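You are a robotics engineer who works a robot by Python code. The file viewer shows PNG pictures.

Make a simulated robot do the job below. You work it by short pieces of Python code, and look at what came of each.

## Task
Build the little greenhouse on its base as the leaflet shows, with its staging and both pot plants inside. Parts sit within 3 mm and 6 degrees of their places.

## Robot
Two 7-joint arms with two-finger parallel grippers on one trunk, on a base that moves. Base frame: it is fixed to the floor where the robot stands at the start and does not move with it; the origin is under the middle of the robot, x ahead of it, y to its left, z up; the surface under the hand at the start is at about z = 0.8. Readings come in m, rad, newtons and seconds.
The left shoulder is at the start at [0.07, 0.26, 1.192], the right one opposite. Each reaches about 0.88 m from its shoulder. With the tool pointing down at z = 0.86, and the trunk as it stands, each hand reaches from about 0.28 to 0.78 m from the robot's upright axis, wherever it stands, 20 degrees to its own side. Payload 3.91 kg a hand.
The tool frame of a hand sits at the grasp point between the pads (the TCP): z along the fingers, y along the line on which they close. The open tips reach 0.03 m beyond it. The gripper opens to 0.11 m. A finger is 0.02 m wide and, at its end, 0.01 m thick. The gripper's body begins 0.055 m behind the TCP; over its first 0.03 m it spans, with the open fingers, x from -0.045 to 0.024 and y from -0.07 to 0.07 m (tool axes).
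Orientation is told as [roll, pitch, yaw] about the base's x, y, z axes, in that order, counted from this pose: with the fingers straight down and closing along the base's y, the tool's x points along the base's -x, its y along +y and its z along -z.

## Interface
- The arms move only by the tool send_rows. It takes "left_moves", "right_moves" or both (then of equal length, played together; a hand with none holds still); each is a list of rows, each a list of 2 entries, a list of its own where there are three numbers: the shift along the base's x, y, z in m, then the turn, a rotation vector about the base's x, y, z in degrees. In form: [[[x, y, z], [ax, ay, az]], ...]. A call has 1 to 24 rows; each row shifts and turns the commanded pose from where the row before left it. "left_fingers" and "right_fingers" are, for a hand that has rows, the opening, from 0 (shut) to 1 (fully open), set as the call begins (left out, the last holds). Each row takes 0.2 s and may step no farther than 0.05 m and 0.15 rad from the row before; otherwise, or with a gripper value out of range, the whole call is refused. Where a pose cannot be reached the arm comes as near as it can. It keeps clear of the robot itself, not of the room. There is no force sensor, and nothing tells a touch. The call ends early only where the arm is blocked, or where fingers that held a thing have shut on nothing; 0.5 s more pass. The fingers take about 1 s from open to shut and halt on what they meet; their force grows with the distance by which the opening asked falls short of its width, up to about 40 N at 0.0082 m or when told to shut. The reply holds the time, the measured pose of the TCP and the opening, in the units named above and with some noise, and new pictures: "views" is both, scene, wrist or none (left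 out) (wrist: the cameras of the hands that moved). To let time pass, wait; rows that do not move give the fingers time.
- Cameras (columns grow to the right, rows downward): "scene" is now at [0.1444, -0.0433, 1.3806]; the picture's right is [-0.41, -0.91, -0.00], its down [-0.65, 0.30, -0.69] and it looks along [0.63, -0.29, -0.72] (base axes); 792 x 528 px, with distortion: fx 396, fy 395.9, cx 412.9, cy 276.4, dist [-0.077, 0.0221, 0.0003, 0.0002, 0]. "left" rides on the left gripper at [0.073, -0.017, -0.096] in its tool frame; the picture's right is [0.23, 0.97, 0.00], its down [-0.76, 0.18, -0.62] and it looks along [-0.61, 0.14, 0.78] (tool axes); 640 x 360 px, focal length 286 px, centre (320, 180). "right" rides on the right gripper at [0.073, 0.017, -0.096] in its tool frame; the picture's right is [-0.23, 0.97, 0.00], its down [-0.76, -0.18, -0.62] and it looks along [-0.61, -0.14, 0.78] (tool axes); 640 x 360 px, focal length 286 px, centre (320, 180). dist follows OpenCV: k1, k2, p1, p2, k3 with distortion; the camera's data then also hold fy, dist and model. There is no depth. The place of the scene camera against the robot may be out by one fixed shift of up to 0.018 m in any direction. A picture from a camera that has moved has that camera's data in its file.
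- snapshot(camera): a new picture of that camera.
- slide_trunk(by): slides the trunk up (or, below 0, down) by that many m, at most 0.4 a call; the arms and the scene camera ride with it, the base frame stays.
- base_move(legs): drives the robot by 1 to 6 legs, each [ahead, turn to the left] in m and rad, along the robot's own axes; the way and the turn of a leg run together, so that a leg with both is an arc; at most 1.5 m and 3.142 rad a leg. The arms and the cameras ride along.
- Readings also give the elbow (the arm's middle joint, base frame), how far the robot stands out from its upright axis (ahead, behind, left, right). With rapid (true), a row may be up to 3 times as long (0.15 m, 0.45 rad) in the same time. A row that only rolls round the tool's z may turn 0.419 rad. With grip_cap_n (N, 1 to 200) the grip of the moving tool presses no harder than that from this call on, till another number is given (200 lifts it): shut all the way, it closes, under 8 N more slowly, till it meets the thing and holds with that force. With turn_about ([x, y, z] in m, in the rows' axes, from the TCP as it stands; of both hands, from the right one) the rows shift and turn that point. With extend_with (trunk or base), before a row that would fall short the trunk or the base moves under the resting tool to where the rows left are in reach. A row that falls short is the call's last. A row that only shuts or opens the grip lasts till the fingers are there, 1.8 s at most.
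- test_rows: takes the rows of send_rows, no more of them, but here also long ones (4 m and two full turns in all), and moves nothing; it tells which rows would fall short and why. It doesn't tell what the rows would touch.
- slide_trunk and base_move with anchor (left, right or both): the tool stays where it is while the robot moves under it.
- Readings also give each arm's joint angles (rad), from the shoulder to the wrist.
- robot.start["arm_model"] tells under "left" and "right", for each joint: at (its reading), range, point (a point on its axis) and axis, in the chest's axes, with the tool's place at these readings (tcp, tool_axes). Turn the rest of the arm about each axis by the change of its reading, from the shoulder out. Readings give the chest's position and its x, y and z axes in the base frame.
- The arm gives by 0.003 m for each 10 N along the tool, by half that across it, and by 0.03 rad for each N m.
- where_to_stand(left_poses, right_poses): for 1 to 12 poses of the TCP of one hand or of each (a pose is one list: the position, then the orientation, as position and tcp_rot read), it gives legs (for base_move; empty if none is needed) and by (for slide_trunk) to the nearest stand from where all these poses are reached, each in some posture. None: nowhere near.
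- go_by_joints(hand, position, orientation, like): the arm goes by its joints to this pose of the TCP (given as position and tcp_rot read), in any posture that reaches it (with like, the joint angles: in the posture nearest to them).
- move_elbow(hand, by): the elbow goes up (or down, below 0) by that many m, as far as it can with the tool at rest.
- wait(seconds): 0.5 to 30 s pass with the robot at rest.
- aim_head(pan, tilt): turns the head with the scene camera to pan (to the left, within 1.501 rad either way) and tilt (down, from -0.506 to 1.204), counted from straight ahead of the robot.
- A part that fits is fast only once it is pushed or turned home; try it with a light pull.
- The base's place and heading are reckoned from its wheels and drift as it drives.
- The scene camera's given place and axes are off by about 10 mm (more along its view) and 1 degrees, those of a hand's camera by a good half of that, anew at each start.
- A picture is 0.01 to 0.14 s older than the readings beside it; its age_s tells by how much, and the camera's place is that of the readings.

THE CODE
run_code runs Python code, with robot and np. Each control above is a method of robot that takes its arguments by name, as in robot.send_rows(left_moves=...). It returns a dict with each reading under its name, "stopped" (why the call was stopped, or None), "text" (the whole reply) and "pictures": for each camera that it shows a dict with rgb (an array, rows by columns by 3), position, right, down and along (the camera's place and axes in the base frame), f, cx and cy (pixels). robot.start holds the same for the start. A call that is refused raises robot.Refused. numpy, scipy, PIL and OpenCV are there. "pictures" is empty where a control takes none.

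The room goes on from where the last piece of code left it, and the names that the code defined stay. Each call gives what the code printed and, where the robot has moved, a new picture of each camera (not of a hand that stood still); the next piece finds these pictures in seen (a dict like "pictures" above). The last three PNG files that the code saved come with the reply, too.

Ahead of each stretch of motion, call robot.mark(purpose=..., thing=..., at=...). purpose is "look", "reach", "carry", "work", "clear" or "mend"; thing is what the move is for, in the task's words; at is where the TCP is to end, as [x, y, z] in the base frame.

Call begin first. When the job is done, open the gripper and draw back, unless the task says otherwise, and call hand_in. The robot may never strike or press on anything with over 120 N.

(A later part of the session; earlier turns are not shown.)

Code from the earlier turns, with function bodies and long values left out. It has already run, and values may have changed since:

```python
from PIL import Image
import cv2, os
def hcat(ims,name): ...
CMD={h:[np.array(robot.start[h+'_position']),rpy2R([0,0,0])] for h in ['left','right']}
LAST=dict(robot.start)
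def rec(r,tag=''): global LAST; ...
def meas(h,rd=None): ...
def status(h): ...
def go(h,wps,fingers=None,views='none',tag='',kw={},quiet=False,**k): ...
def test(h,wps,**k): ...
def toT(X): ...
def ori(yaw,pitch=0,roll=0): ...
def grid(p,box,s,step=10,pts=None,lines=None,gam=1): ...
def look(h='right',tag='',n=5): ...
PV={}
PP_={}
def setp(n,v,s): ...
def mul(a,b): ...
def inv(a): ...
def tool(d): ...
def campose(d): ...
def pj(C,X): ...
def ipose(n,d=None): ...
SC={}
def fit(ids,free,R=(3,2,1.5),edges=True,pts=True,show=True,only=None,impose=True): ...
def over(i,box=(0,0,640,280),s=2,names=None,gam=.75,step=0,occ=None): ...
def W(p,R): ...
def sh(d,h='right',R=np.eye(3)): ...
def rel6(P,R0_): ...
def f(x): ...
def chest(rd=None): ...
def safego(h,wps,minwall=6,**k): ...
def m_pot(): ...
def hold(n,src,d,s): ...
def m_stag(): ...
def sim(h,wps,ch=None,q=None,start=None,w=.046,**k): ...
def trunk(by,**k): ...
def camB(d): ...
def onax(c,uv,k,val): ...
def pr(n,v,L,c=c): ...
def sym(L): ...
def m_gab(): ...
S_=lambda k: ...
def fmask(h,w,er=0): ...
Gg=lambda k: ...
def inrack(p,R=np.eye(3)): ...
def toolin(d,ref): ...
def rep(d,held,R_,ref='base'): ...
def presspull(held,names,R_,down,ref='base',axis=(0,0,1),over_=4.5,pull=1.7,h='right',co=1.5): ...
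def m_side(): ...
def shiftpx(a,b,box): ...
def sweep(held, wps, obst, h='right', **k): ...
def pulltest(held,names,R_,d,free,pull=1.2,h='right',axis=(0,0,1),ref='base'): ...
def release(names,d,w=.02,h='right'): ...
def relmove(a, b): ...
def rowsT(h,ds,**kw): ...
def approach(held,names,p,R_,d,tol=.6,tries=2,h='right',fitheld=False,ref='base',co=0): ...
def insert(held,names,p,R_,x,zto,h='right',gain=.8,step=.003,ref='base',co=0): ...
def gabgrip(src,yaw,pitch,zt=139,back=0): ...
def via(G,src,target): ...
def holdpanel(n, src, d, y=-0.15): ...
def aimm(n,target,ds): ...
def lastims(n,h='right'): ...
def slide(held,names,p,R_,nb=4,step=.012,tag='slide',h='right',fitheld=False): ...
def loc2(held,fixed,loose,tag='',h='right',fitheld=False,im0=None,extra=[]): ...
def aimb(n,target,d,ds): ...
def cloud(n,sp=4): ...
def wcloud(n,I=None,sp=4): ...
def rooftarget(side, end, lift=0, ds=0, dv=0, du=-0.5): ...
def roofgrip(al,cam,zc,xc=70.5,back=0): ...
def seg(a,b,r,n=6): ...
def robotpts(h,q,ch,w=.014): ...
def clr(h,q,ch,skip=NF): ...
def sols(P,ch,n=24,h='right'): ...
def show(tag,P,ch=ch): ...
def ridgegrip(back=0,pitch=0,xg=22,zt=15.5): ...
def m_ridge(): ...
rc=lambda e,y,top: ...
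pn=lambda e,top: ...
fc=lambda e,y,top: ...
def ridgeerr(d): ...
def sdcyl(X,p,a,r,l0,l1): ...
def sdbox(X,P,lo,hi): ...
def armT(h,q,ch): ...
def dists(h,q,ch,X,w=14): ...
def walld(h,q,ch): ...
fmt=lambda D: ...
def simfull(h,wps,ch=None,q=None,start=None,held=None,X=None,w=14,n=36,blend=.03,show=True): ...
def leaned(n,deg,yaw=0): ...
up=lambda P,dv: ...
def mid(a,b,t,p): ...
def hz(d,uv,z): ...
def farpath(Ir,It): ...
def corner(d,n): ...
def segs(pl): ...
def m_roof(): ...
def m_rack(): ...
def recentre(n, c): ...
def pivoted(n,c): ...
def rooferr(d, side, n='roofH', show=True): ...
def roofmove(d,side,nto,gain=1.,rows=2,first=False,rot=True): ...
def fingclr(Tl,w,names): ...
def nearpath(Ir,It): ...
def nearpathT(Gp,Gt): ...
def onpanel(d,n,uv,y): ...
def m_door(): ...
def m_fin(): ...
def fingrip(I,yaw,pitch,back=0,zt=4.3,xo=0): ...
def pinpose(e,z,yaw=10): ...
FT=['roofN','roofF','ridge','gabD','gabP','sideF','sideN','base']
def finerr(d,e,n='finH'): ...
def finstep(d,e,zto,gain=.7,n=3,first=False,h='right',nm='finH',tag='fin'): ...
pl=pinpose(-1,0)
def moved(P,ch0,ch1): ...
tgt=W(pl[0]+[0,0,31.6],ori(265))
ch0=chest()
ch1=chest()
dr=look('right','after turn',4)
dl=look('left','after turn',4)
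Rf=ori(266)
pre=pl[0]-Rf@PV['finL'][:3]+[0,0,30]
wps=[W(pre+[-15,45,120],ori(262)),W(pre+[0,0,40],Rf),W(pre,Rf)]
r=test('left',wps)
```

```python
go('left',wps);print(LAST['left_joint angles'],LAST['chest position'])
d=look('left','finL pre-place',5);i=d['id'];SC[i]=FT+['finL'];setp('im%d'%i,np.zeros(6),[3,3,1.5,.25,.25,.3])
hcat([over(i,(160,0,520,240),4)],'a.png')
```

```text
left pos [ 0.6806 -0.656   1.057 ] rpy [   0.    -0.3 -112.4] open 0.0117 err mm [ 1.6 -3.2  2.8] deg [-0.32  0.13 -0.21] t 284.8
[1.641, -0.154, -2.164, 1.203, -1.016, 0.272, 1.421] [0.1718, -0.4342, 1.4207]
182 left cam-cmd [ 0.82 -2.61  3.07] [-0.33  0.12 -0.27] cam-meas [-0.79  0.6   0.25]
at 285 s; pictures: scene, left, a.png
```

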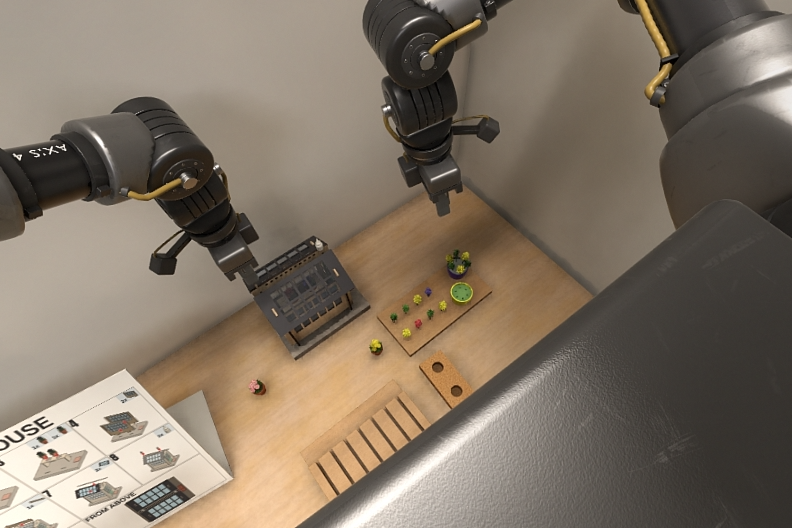

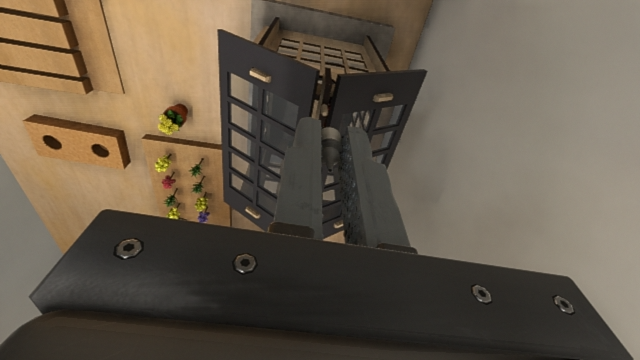

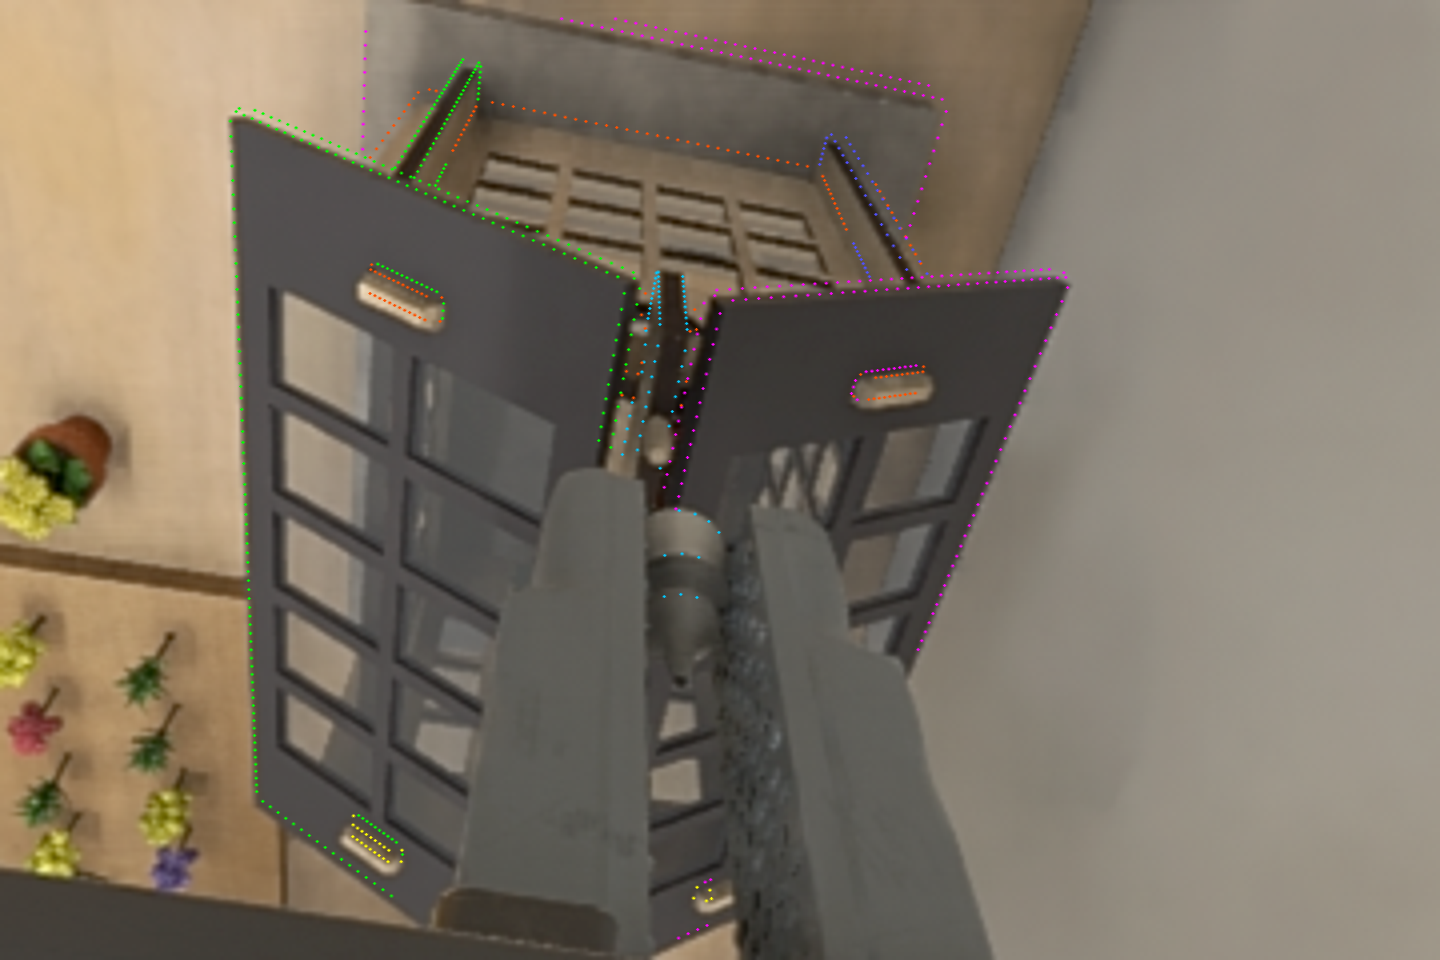

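```python
SC[i]=FT+['rack','finL']
fit([i],[],R=(3.5,3,2.5,2,1.5,1.5),only=FT+['rack'])
x=finerr(d,-1,'finL')
def pinov(d,box=(305,60,355,140),s=12):
    im=np.array(over(d['id'],box,s,step=10,gam=.6))
    for z in (0,9):
        P=pinpose(-1,z);a=np.linspace(0,6.28,16);X=P[0]+np.c_[1.75*np.cos(a),1.75*np.sin(a),0*a]
        for uv in pj(campose(d),X):cv2.circle(im,(int((uv[0]+.5-box[0])*s),int((uv[1]+.5-box[1])*s)),1,(255,0,0) if z else (255,255,0),-1)
    return Image.fromarray(im)
hcat([over(i,(160,0,520,240),4)],'a.png');hcat([pinov(d),grid(d,(305,60,355,140),12,10,gam=.6)],'b.png')
print(PV['gridge'],PV['ridge'],PP_['ridge'])
```

```text
im182 [ 0.39  0.71 -0.85  0.    0.27  0.28] +- [0.08 0.11 0.17 0.04 0.03 0.02]
{(182, 'roofN'): (96, 0.31), (182, 'roofF'): (68, 0.27), (182, 'ridge'): (20, 0.37), (182, 'gabD'): (9, 0.13), (182, 'gabP'): (47, 0.66), (182, 'sideF'): (14, 0.96), (182, 'sideN'): (24, 0.62), (182, 'base'): (35, 0.25), (182, 'rack'): (126, 0.22)}
finial foot vs pin root [ 2.88 -1.92 31.97] lean deg [0.27 0.86] bias [ 2.92 -1.84  1.97]
[79.1846 29.9261  9.2642  9.2008  1.9   ] [ -0.1135  -0.1168 142.1582   0.0842  -0.0841  -0.0366] (array([ -0.3653,  -0.1427, 142.1187,   0.0938,  -0.0099,  -0.0605]), array([0.35, 0.35, 0.3 , 0.1 , 0.4 , 0.1 ]))
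at 285 s; pictures: a.png, b.png
```

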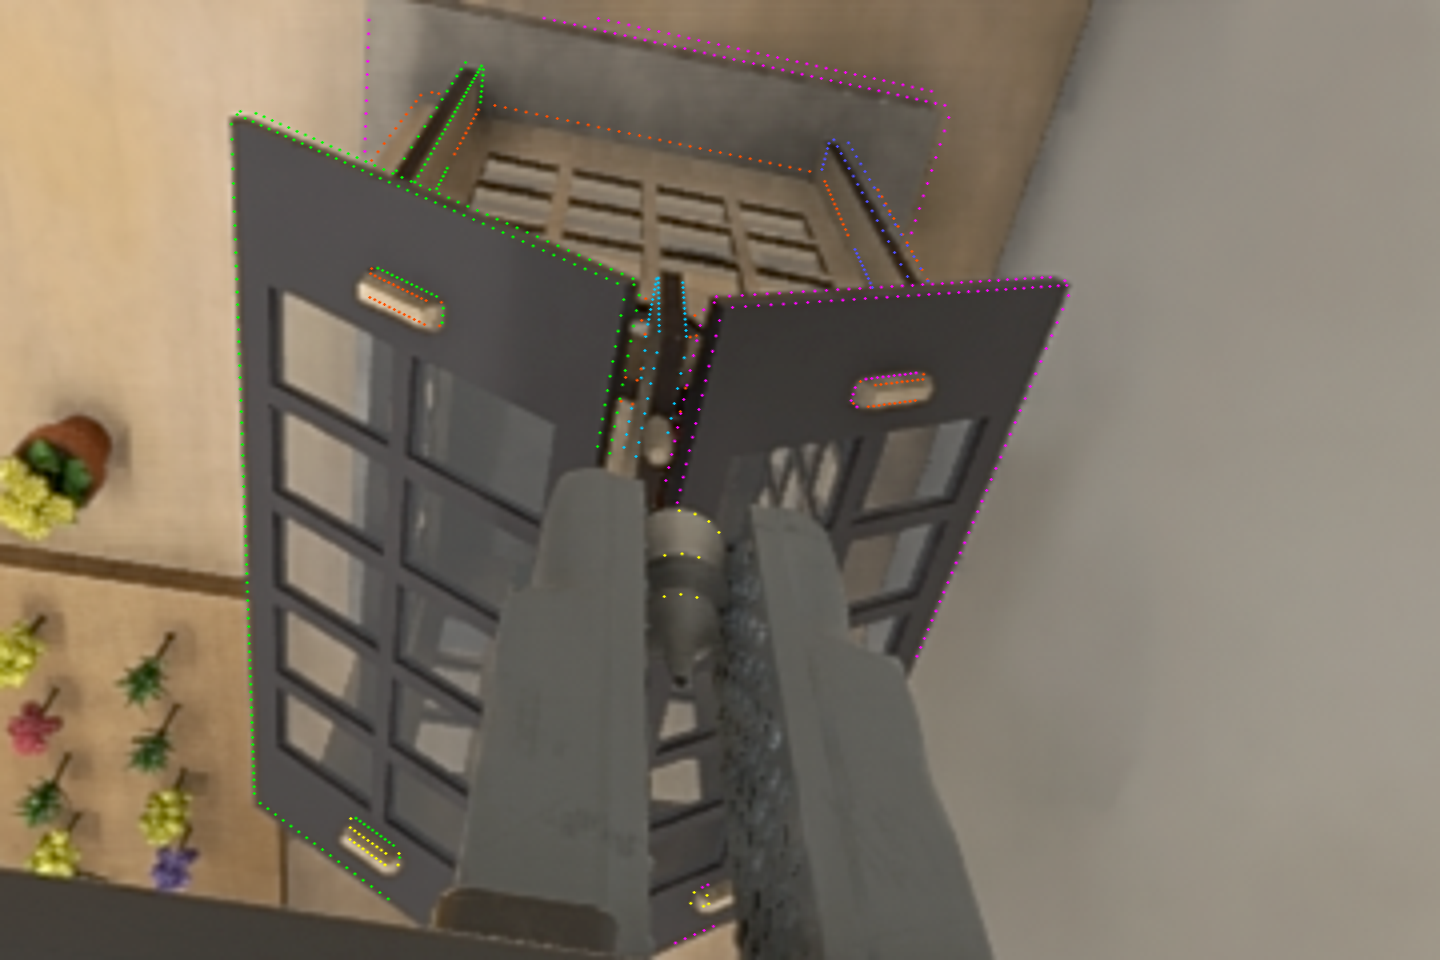

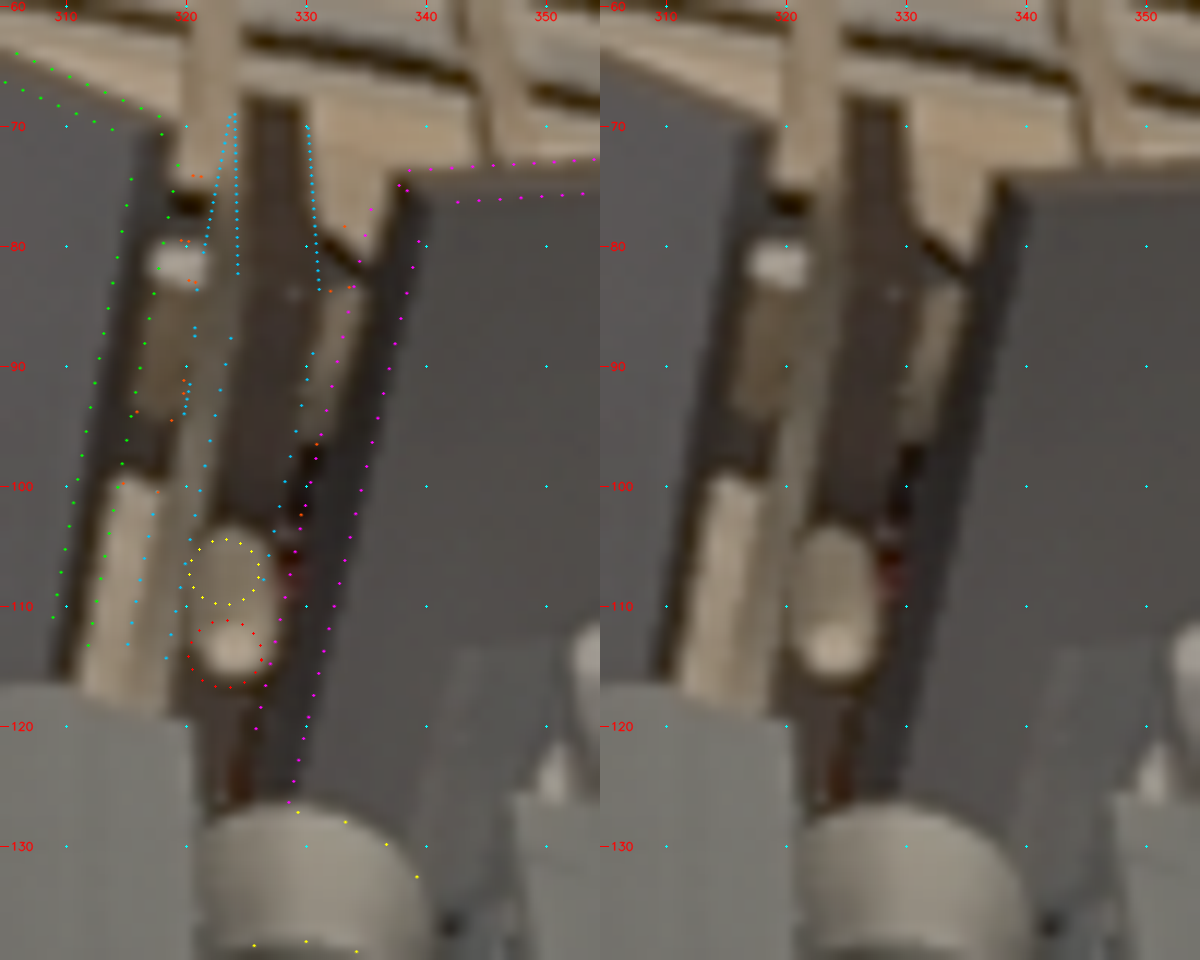

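```python
_pp=pinpose
def pinpose(e,z,yaw=10):
    P=_pp(e,z,yaw);return (P[0]+(np.array([.3,.15,0]) if e<0 else 0),P[1])
def locL(d0,tag):
    d=look('left',tag,5);i=d['id'];SC[i]=FT+['rack','finL'];setp('im%d'%i,PV['im%d'%d0['id']].copy(),[1.2,1.2,1.2,.15,.15,.15])
    fit([i],[],R=(3.5,3,2.5,2,1.5,1.5),only=FT+['rack'],show=False);print('im',PV['im%d'%i].round(2),'tool',tool(d)[0].round(2))
    return d,finerr(d,-1,'finL')
def stepL(d,zto,gain=.7,n=3,first=False,tag='finL'):
    x=rel6(mul(inv(pinpose(-1,0,0)),ipose('finL',d)),np.eye(3));c_=ipose('base')[1]@np.r_[-x[:2]*gain,0];print('corr',c_.round(2),zto-x[2])
    go('left',([sh(c_+[0,0,-.5],'left')] if first else [])+[sh(c_+[0,0,zto-x[2]],'left')],n=n,blend=.0005,quiet=True)
    return locL(d,tag)
d182=d
print((ipose('finL',d)[0]-pinpose(-1,0)[0]).round(2));finerr(d,-1,'finL')
d,x=stepL(d,13,.8,4)
hcat([pinov(d,(305,70,355,150)),grid(d,(305,70,355,150),12,10,gam=.6)],'b.png')
```

```text
[ 2.47 -2.18 31.98]
finial foot vs pin root [ 2.59 -2.08 31.97] lean deg [0.27 0.86] bias [ 2.92 -1.84  1.97]
corr [-2.02  1.72 -0.  ] -18.973263550702086
183 left cam-cmd [ 0.2  -1.74  3.54] [-0.25  0.09 -0.3 ] cam-meas [ 0.61 -1.27 -0.15]
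im [1.3  0.09 0.15 0.52 0.2  0.64] tool [ 847.95 -406.83 1039.05]
finial foot vs pin root [-1.38  1.2  14.87] lean deg [0.22 0.24] bias [ 1.06 -0.48  3.84]
at 286 s; pictures: scene, left, b.png
```

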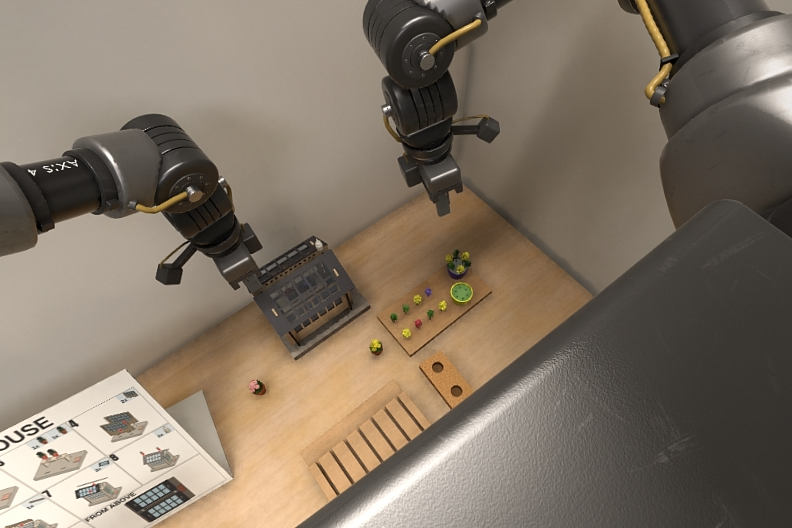

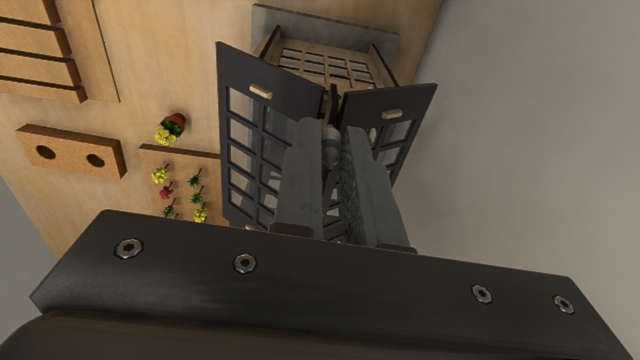

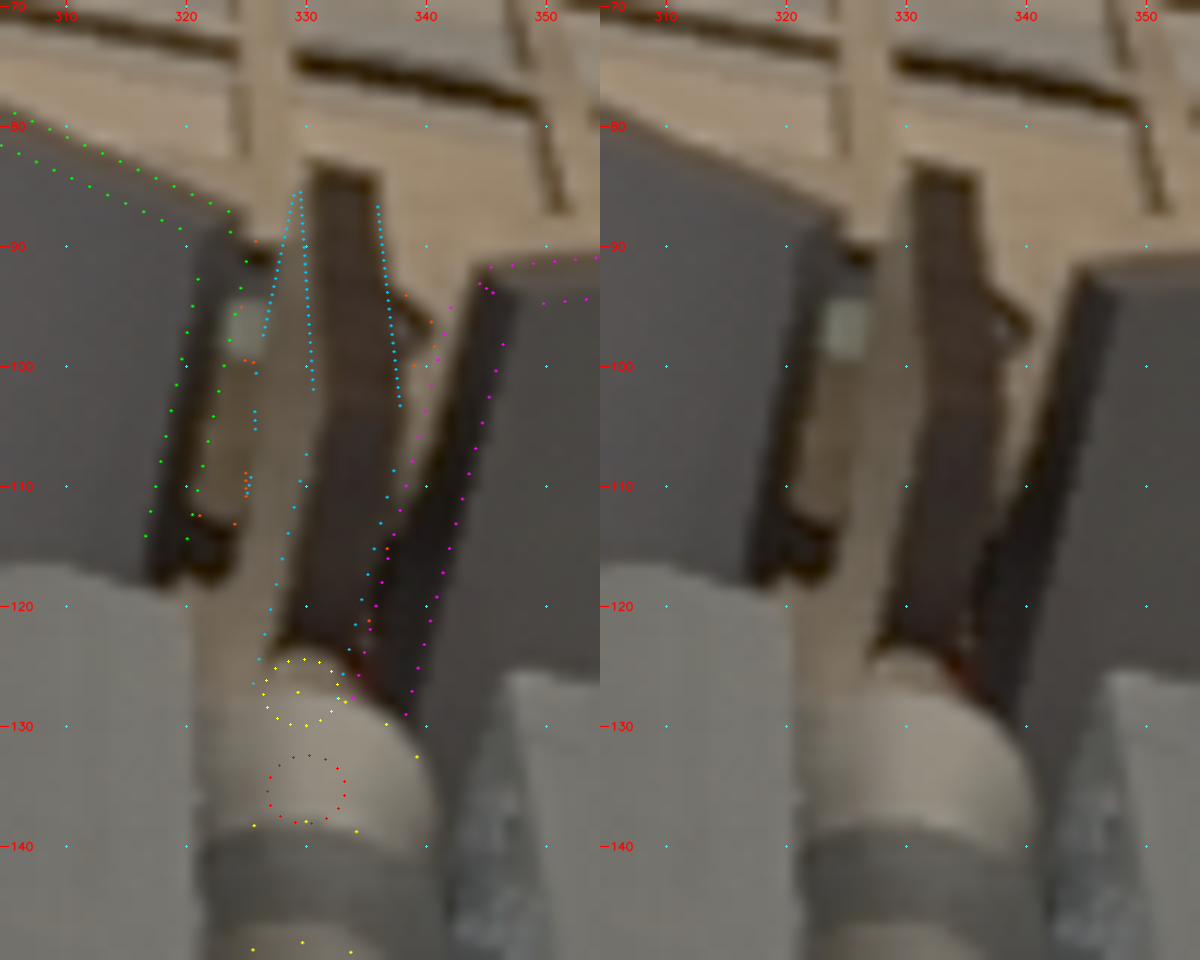

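```python
d183=d
hcat([over(182,(0,0,480,240),3)],'a.png');hcat([over(183,(0,0,480,240),3)],'b.png')
sv={k:PV[k].copy() for k in('im182','im183')}
for dd in (d182,d183):
    i=dd['id']
    for only in (FT,['roofN','roofF','ridge','gabP','gabD'],FT+['rack']):
      for x0 in (sv['im182'],sv['im183']):
        setp('im%d'%i,x0.copy(),[2,2,1.5,.4,.4,.4]);fit([i],[],R=(3.5,3,2.5,2,1.5,1.5),only=only,show=False);print(i,len(only),PV['im%d'%i].round(2),end=' ');finerr(dd,-1,'finL')
```

```text
182 8 [-0.57 -0.47 -0.47  0.88 -0.24  0.05] finial foot vs pin root [ 1.93 -2.78 32.34] lean deg [-0.21 -0.04] bias [ 1.96 -3.01  2.35]
182 8 [-0.57 -0.47 -0.46  0.89 -0.24  0.06] finial foot vs pin root [ 1.93 -2.79 32.35] lean deg [-0.21 -0.04] bias [ 1.96 -3.02  2.36]
182 5 [-0.49 -0.64 -0.4   1.01 -0.18  0.05] finial foot vs pin root [ 1.98 -2.88 32.41] lean deg [-0.14 -0.16] bias [ 2.04 -3.18  2.42]
182 5 [-0.49 -0.66 -0.39  1.02 -0.18  0.05] finial foot vs pin root [ 1.98 -2.89 32.42] lean deg [-0.14 -0.17] bias [ 2.04 -3.2   2.43]
182 9 [ 0.41  0.68 -0.9   0.01  0.28  0.28] finial foot vs pin root [ 2.6  -2.1  31.92] lean deg [0.28 0.85] bias [ 2.94 -1.86  1.92]
182 9 [0.29 0.34 0.32 0.68 0.25 0.68] finial foot vs pin root [ 2.5  -2.07 33.13] lean deg [0.27 0.18] bias [ 2.82 -2.2   3.14]
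183 8 [ 0.64 -1.01 -0.88  0.82 -0.26  0.06] finial foot vs pin root [-1.77  0.26 13.83] lean deg [-0.22 -0.08] bias [ 0.4  -1.59  2.81]
183 8 [ 0.64 -1.02 -0.88  0.83 -0.26  0.06] finial foot vs pin root [-1.77  0.26 13.84] lean deg [-0.22 -0.08] bias [ 0.4  -1.59  2.82]
183 5 [ 0.67 -1.11 -0.88  0.9  -0.22  0.05] finial foot vs pin root [-1.76  0.2  13.84] lean deg [-0.19 -0.15] bias [ 0.43 -1.68  2.82]
183 5 [ 0.67 -1.12 -0.86  0.91 -0.22  0.05] finial foot vs pin root [-1.76  0.2  13.85] lean deg [-0.18 -0.16] bias [ 0.43 -1.7   2.83]
183 9 [ 1.37 -0.24  0.05  0.64  0.23  0.67] finial foot vs pin root [-1.32  0.94 14.77] lean deg [0.25 0.13] bias [ 1.13 -0.82  3.75]
183 9 [ 1.4  -0.29  0.03  0.65  0.24  0.67] finial foot vs pin root [-1.3   0.9  14.75] lean deg [0.26 0.11] bias [ 1.16 -0.87  3.72]
at 286 s; pictures: a.png, b.png
```

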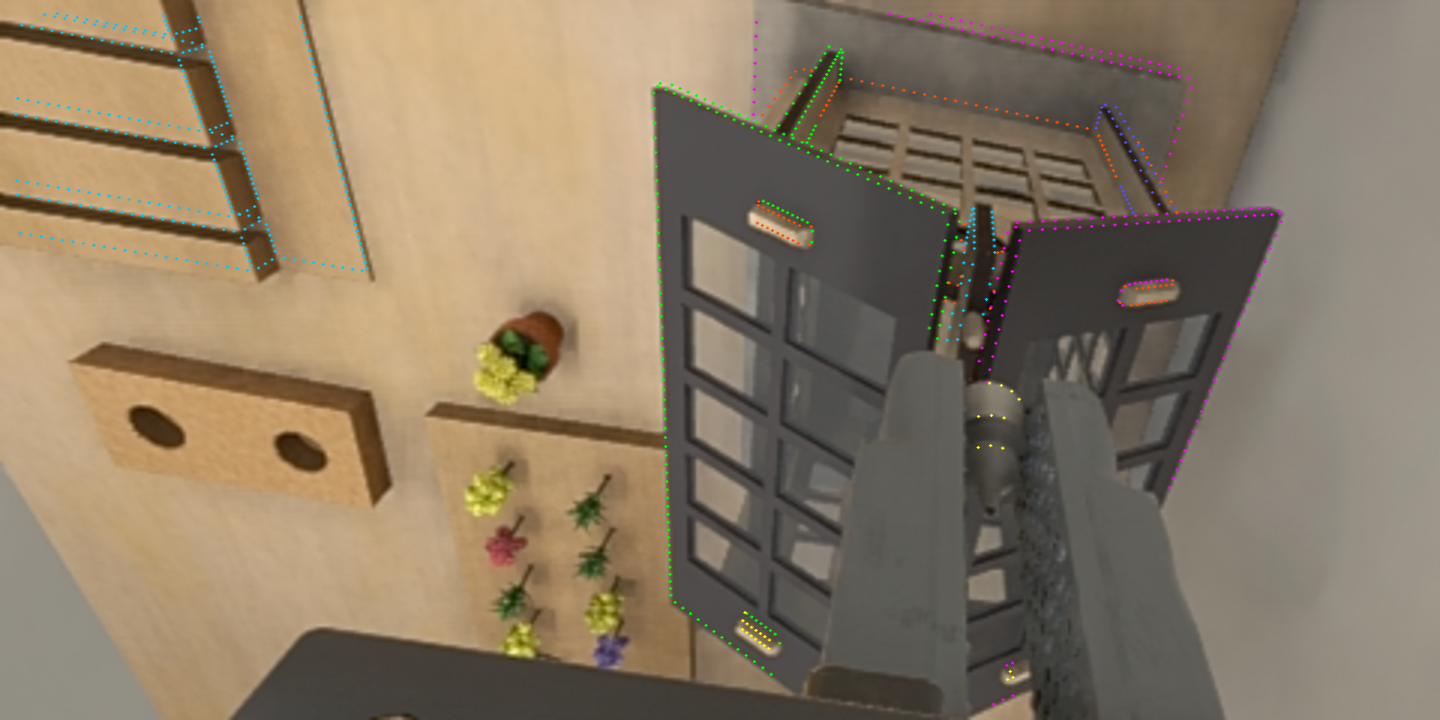

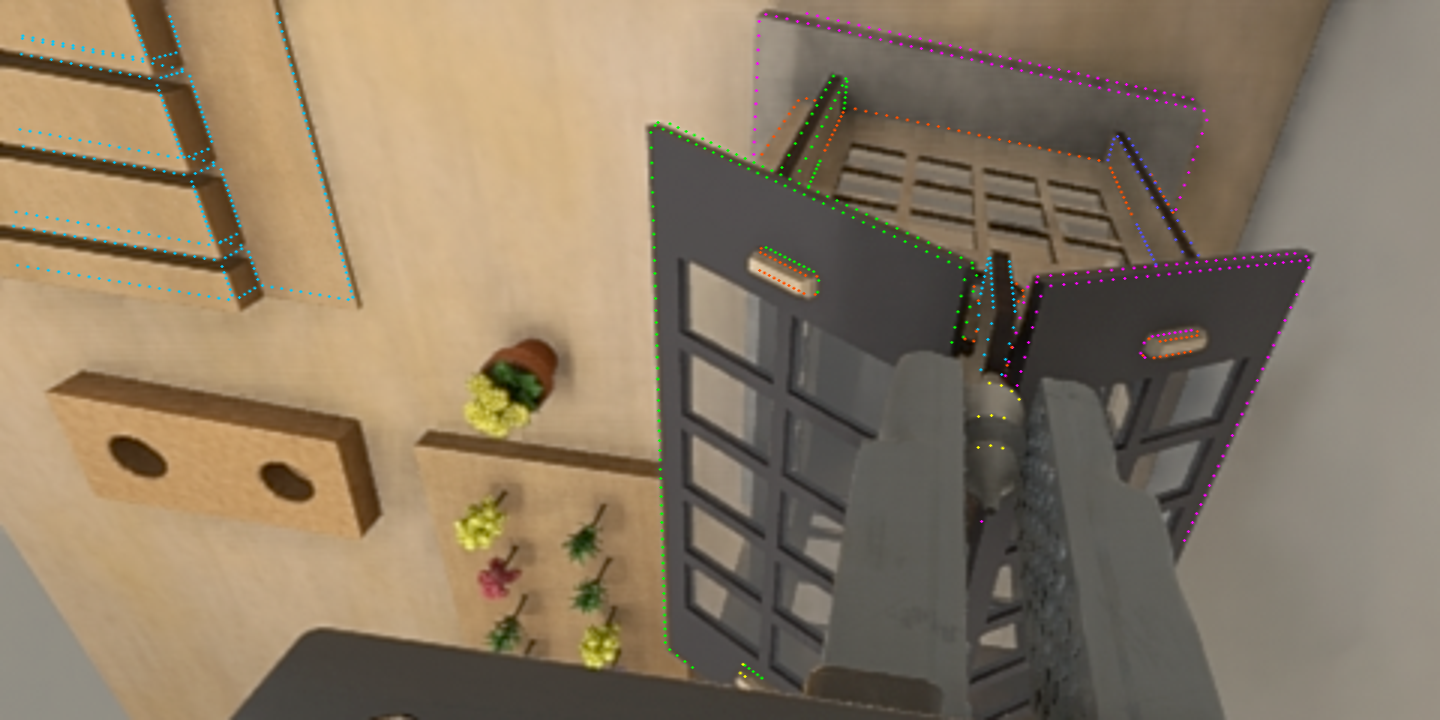

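```python
pinpose=_pp
for dd in (d182,d183):
    i=dd['id'];SC[i]=FT+['finL'];setp('im%d'%i,np.array([0,-.7,-.7,.85,-.25,.05]),[2,2,1.5,.2,.2,.2]);fit([i],[],R=(3.5,3,2.5,2,1.5,1.5),only=FT);finerr(dd,-1,'finL')
hcat([pinov(d182,(305,60,355,140)),pinov(d183,(305,70,355,150))],'b.png');hcat([over(183,(0,0,480,240),3,names=FT+['rack'])],'a.png')
print(pj(campose(d182),pinpose(-1,9)[0]))
```

```text
im182 [-0.59 -0.5  -0.5   0.89 -0.25  0.05] +- [0.1  0.1  0.15 0.03 0.04 0.04]
{(182, 'roofN'): (100, 0.21), (182, 'roofF'): (68, 0.15), (182, 'ridge'): (21, 0.15), (182, 'gabD'): (11, 0.44), (182, 'gabP'): (61, 0.45), (182, 'sideF'): (20, 0.3), (182, 'sideN'): (30, 0.48), (182, 'base'): (48, 0.11)}
finial foot vs pin root [ 2.21 -2.65 32.31] lean deg [-0.22 -0.05] bias [ 1.95 -3.04  2.32]
im183 [ 0.63 -1.04 -0.9   0.83 -0.26  0.05] +- [0.09 0.09 0.14 0.03 0.04 0.03]
{(183, 'roofN'): (93, 0.15), (183, 'roofF'): (69, 0.12), (183, 'ridge'): (19, 0.14), (183, 'gabP'): (60, 0.38), (183, 'sideF'): (26, 0.36), (183, 'sideN'): (22, 0.51), (183, 'base'): (65, 0.09)}
finial foot vs pin root [-1.49  0.4  13.81] lean deg [-0.23 -0.08] bias [ 0.39 -1.61  2.79]
[324.1696 113.3502]
at 286 s; pictures: b.png, a.png
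```

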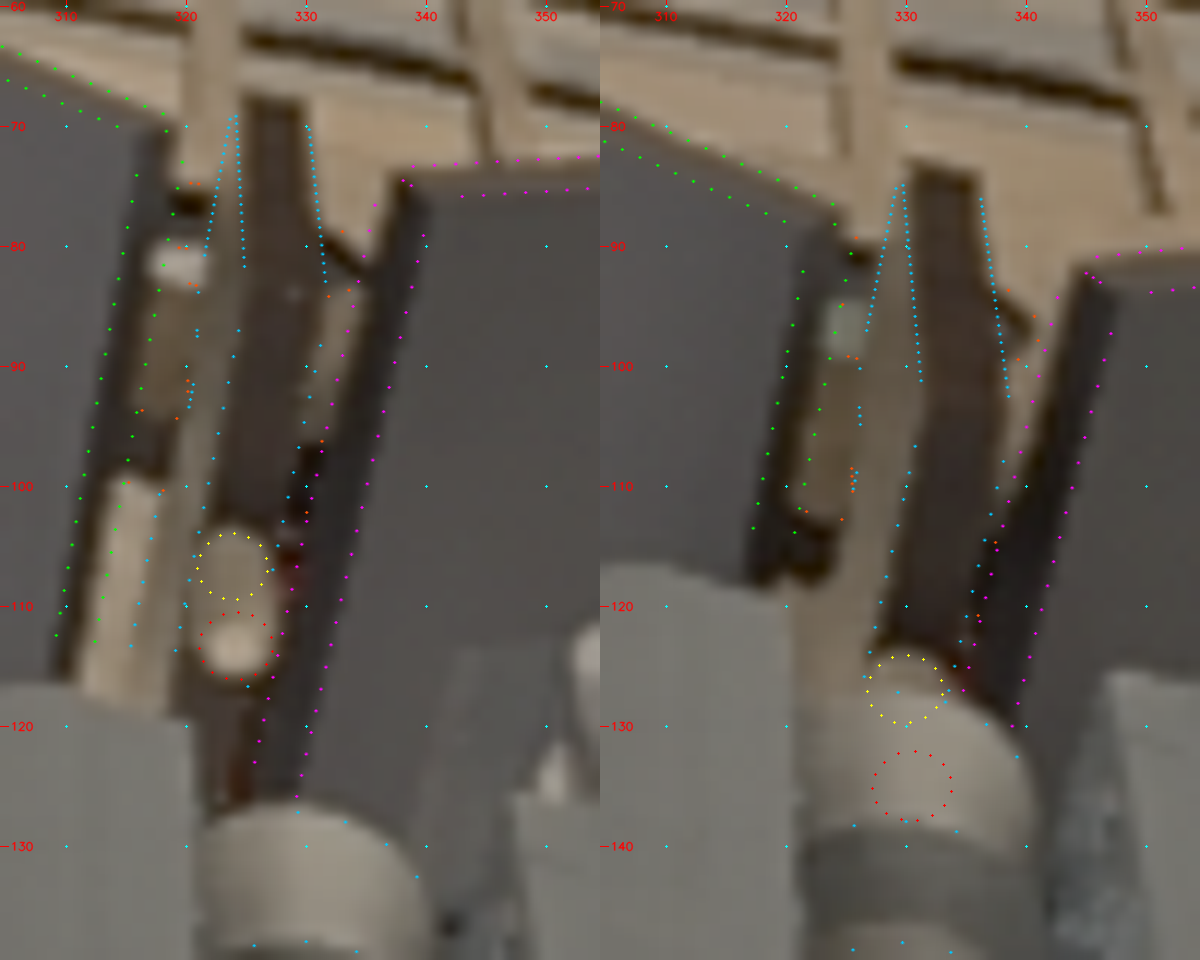

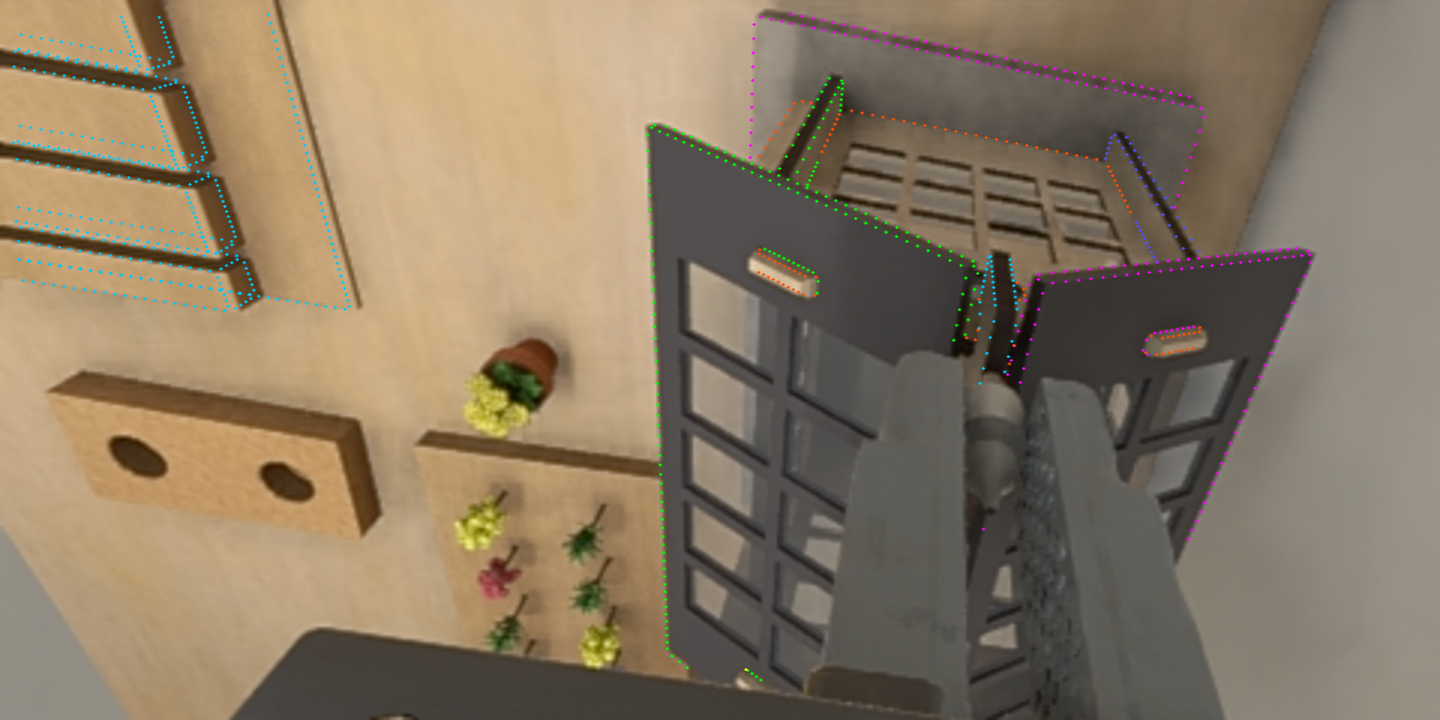

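```python
def locL(d0,tag):
    d=look('left',tag,5);i=d['id'];SC[i]=FT+['finL'];setp('im%d'%i,PV['im%d'%d0['id']].copy(),[1.2,1.2,1.2,.15,.15,.15])
    fit([i],[],R=(3.5,3,2.5,2,1.5,1.5),only=FT,show=False);print('im',PV['im%d'%i].round(2),'tool',tool(d)[0].round(2))
    return d,finerr(d,-1,'finL')
d,x=stepL(d183,10.8,.9,2)
hcat([pinov(d,(305,80,355,180),10),grid(d,(305,80,355,180),10,10,gam=.6)],'b.png')
```

```text
corr [ 1.33 -0.4   0.  ] -3.0149542777508707
184 left cam-cmd [-0.62 -1.31  5.8 ] [-0.3   0.05 -0.36] cam-meas [ 0.02 -0.63  2.09]
im [ 0.57 -1.27  0.27  0.89 -0.24  0.1 ] tool [ 848.39 -408.86 1036.17]
finial foot vs pin root [-0.35 -0.48 11.99] lean deg [-0.24 -0.07] bias [ 0.17 -2.12  3.98]
at 287 s; pictures: scene, b.png
```

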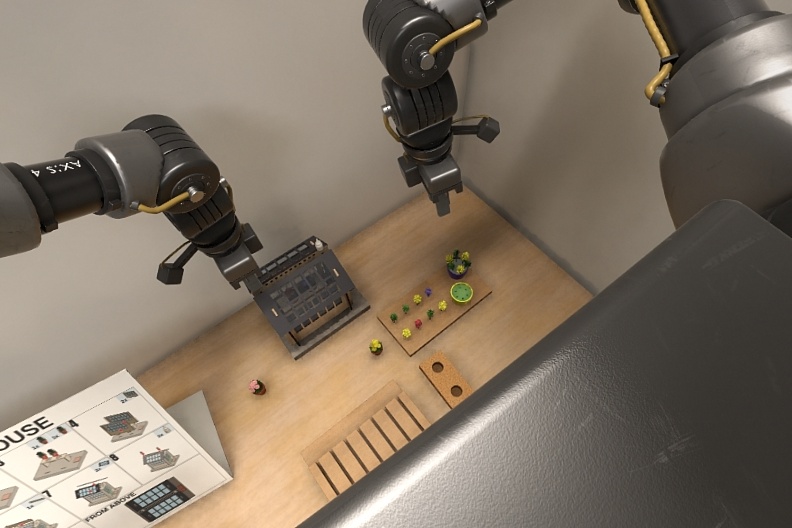

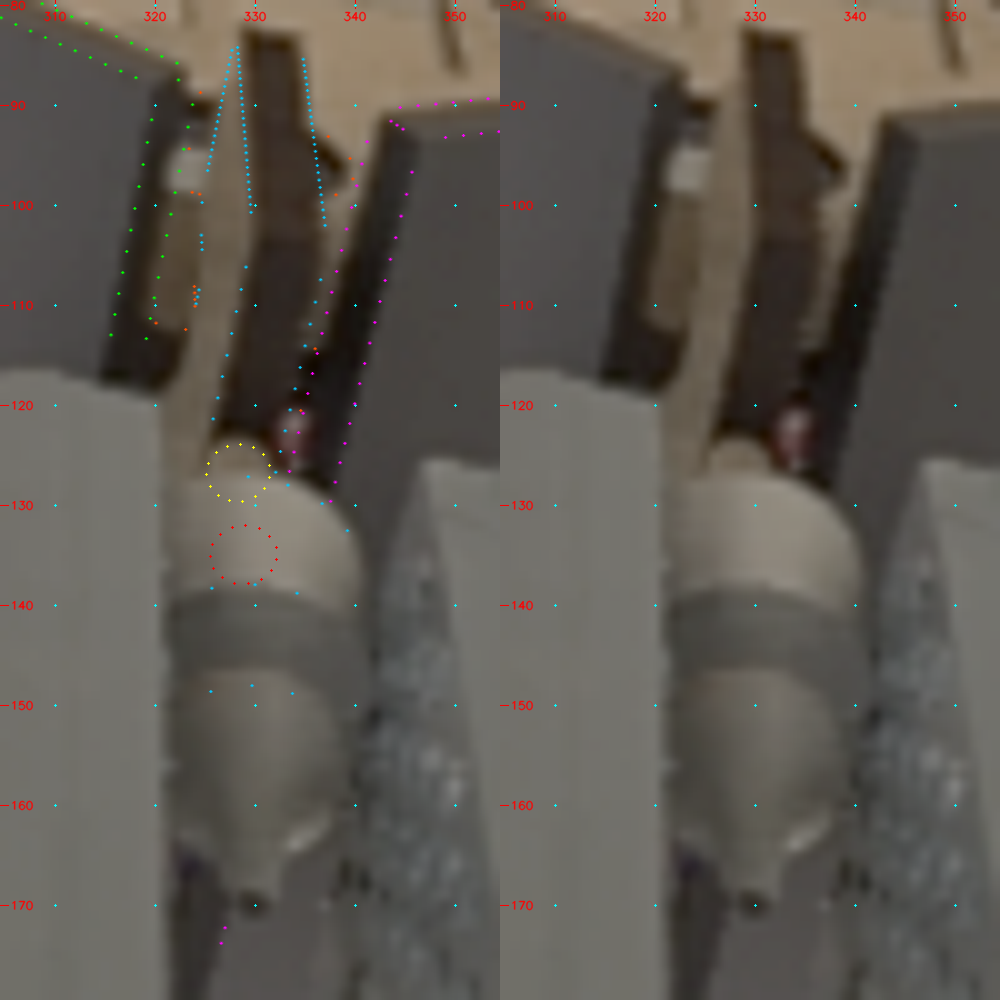

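```python
d184=d
d,x=stepL(d184,5.5,.8,3,first=True)
hcat([grid(d184,(305,80,355,180),10,10,gam=.6),pinov(d,(305,80,355,180),10),grid(d,(305,80,355,180),10,10,gam=.6)],'b.png');print(LAST['left_opening'])
```

```text
corr [ 0.29  0.38 -0.  ] -6.488164187569282
185 left cam-cmd [-0.89 -1.88  5.49] [-0.22  0.02 -0.22] cam-meas [-1.25 -1.24  1.29]
im [ 0.17 -1.34 -1.11  0.8  -0.26  0.04] tool [ 849.22 -408.21 1028.79]
finial foot vs pin root [0.47 0.19 4.6 ] lean deg [-0.26 -0.08] bias [ 0.72 -1.84  3.09]
0.0117
at 287 s; pictures: scene, left, b.png
```

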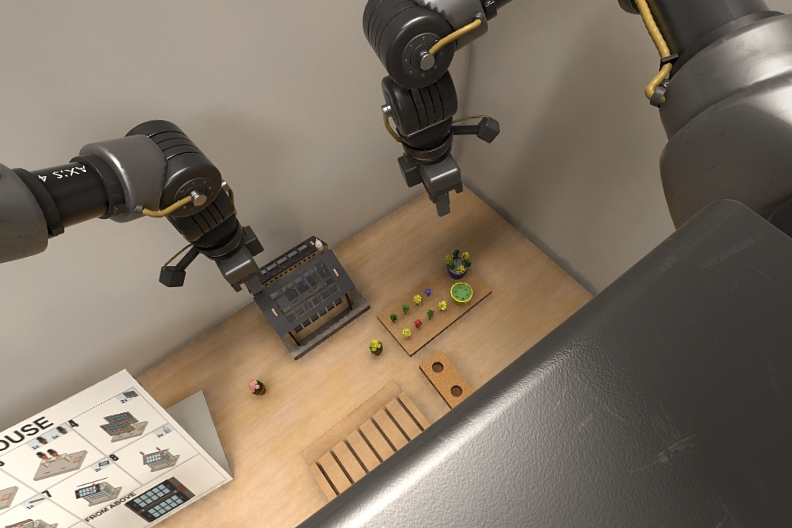

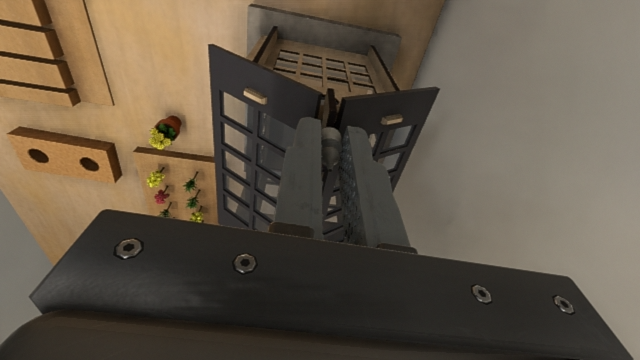

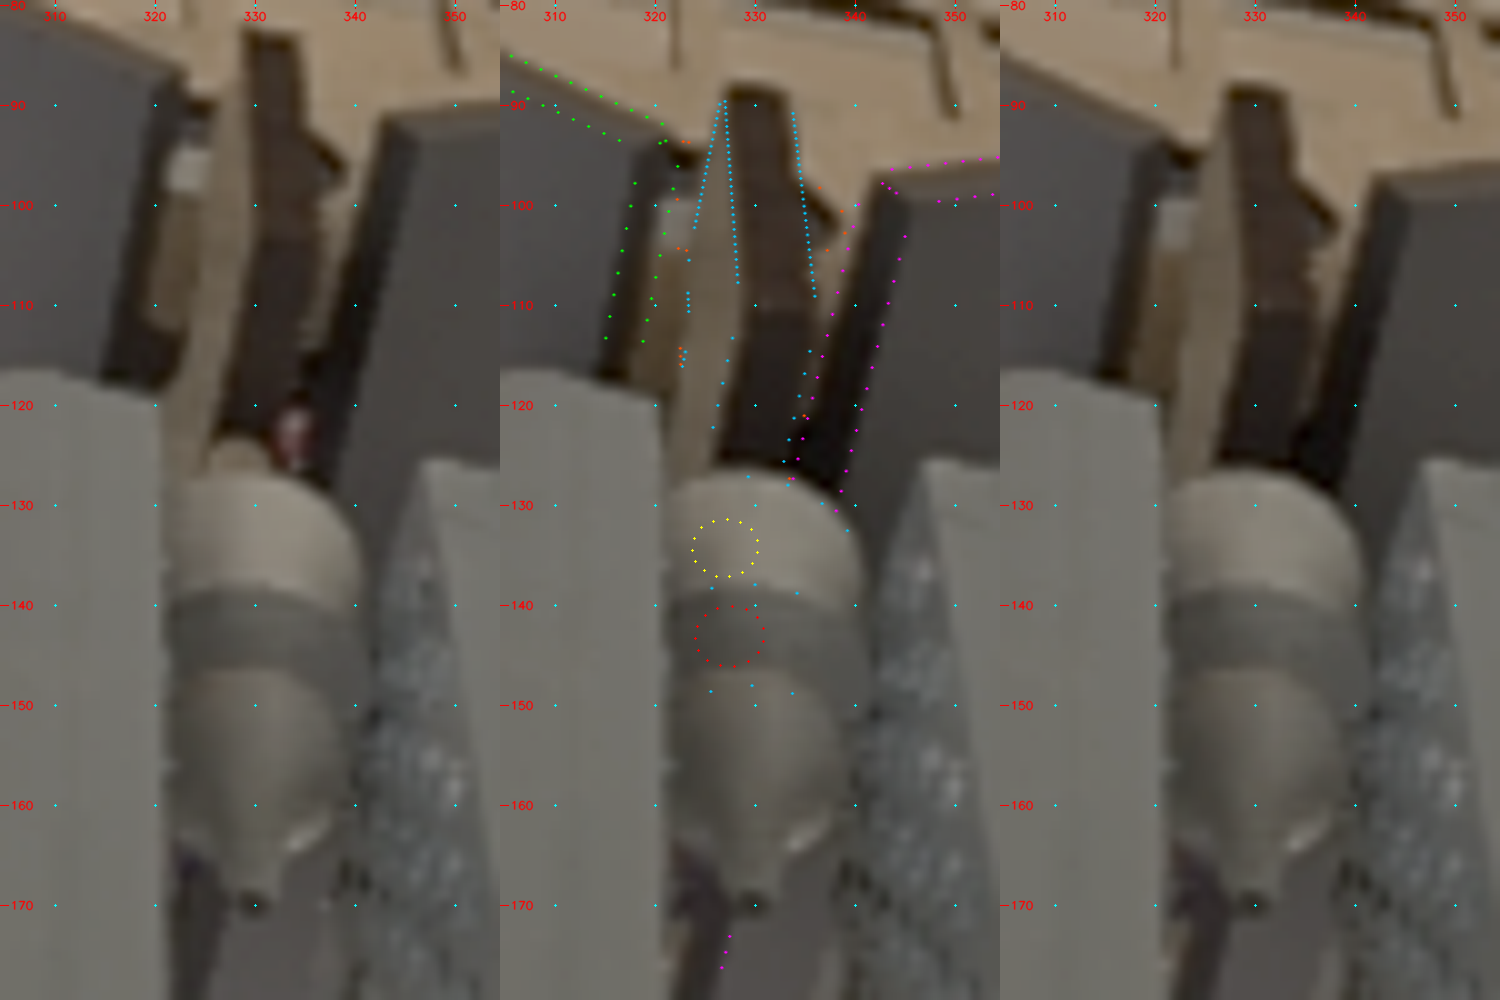

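```python
d185=d
robot.mark(purpose='work',thing='press the second finial home on its pin',at=(CMD['left'][0]+[0,0,-.005]).tolist())
d,x=stepL(d185,-4.5,.5,5)
hcat([grid(d185,(305,80,355,180),10,10,gam=.6),pinov(d,(305,80,355,180),10),grid(d,(305,80,355,180),10,10,gam=.6)],'b.png');print(LAST['left_opening'])
```

```text
corr [-0.24 -0.09 -0.  ] -9.102285249014585
186 left cam-cmd [-0.11 -0.79  7.31] [-0.4  -0.06 -0.14] cam-meas [0.67 0.34 0.41]
im [ 0.55 -0.23 -0.48  0.8  -0.18  0.04] tool [ 848.43 -408.01 1023.02]
finial foot vs pin root [-0.28  0.32 -1.16] lean deg [-0.39  0.01] bias [ 0.16 -1.55  6.42]
0.0118
at 289 s; pictures: scene, left, b.png
```

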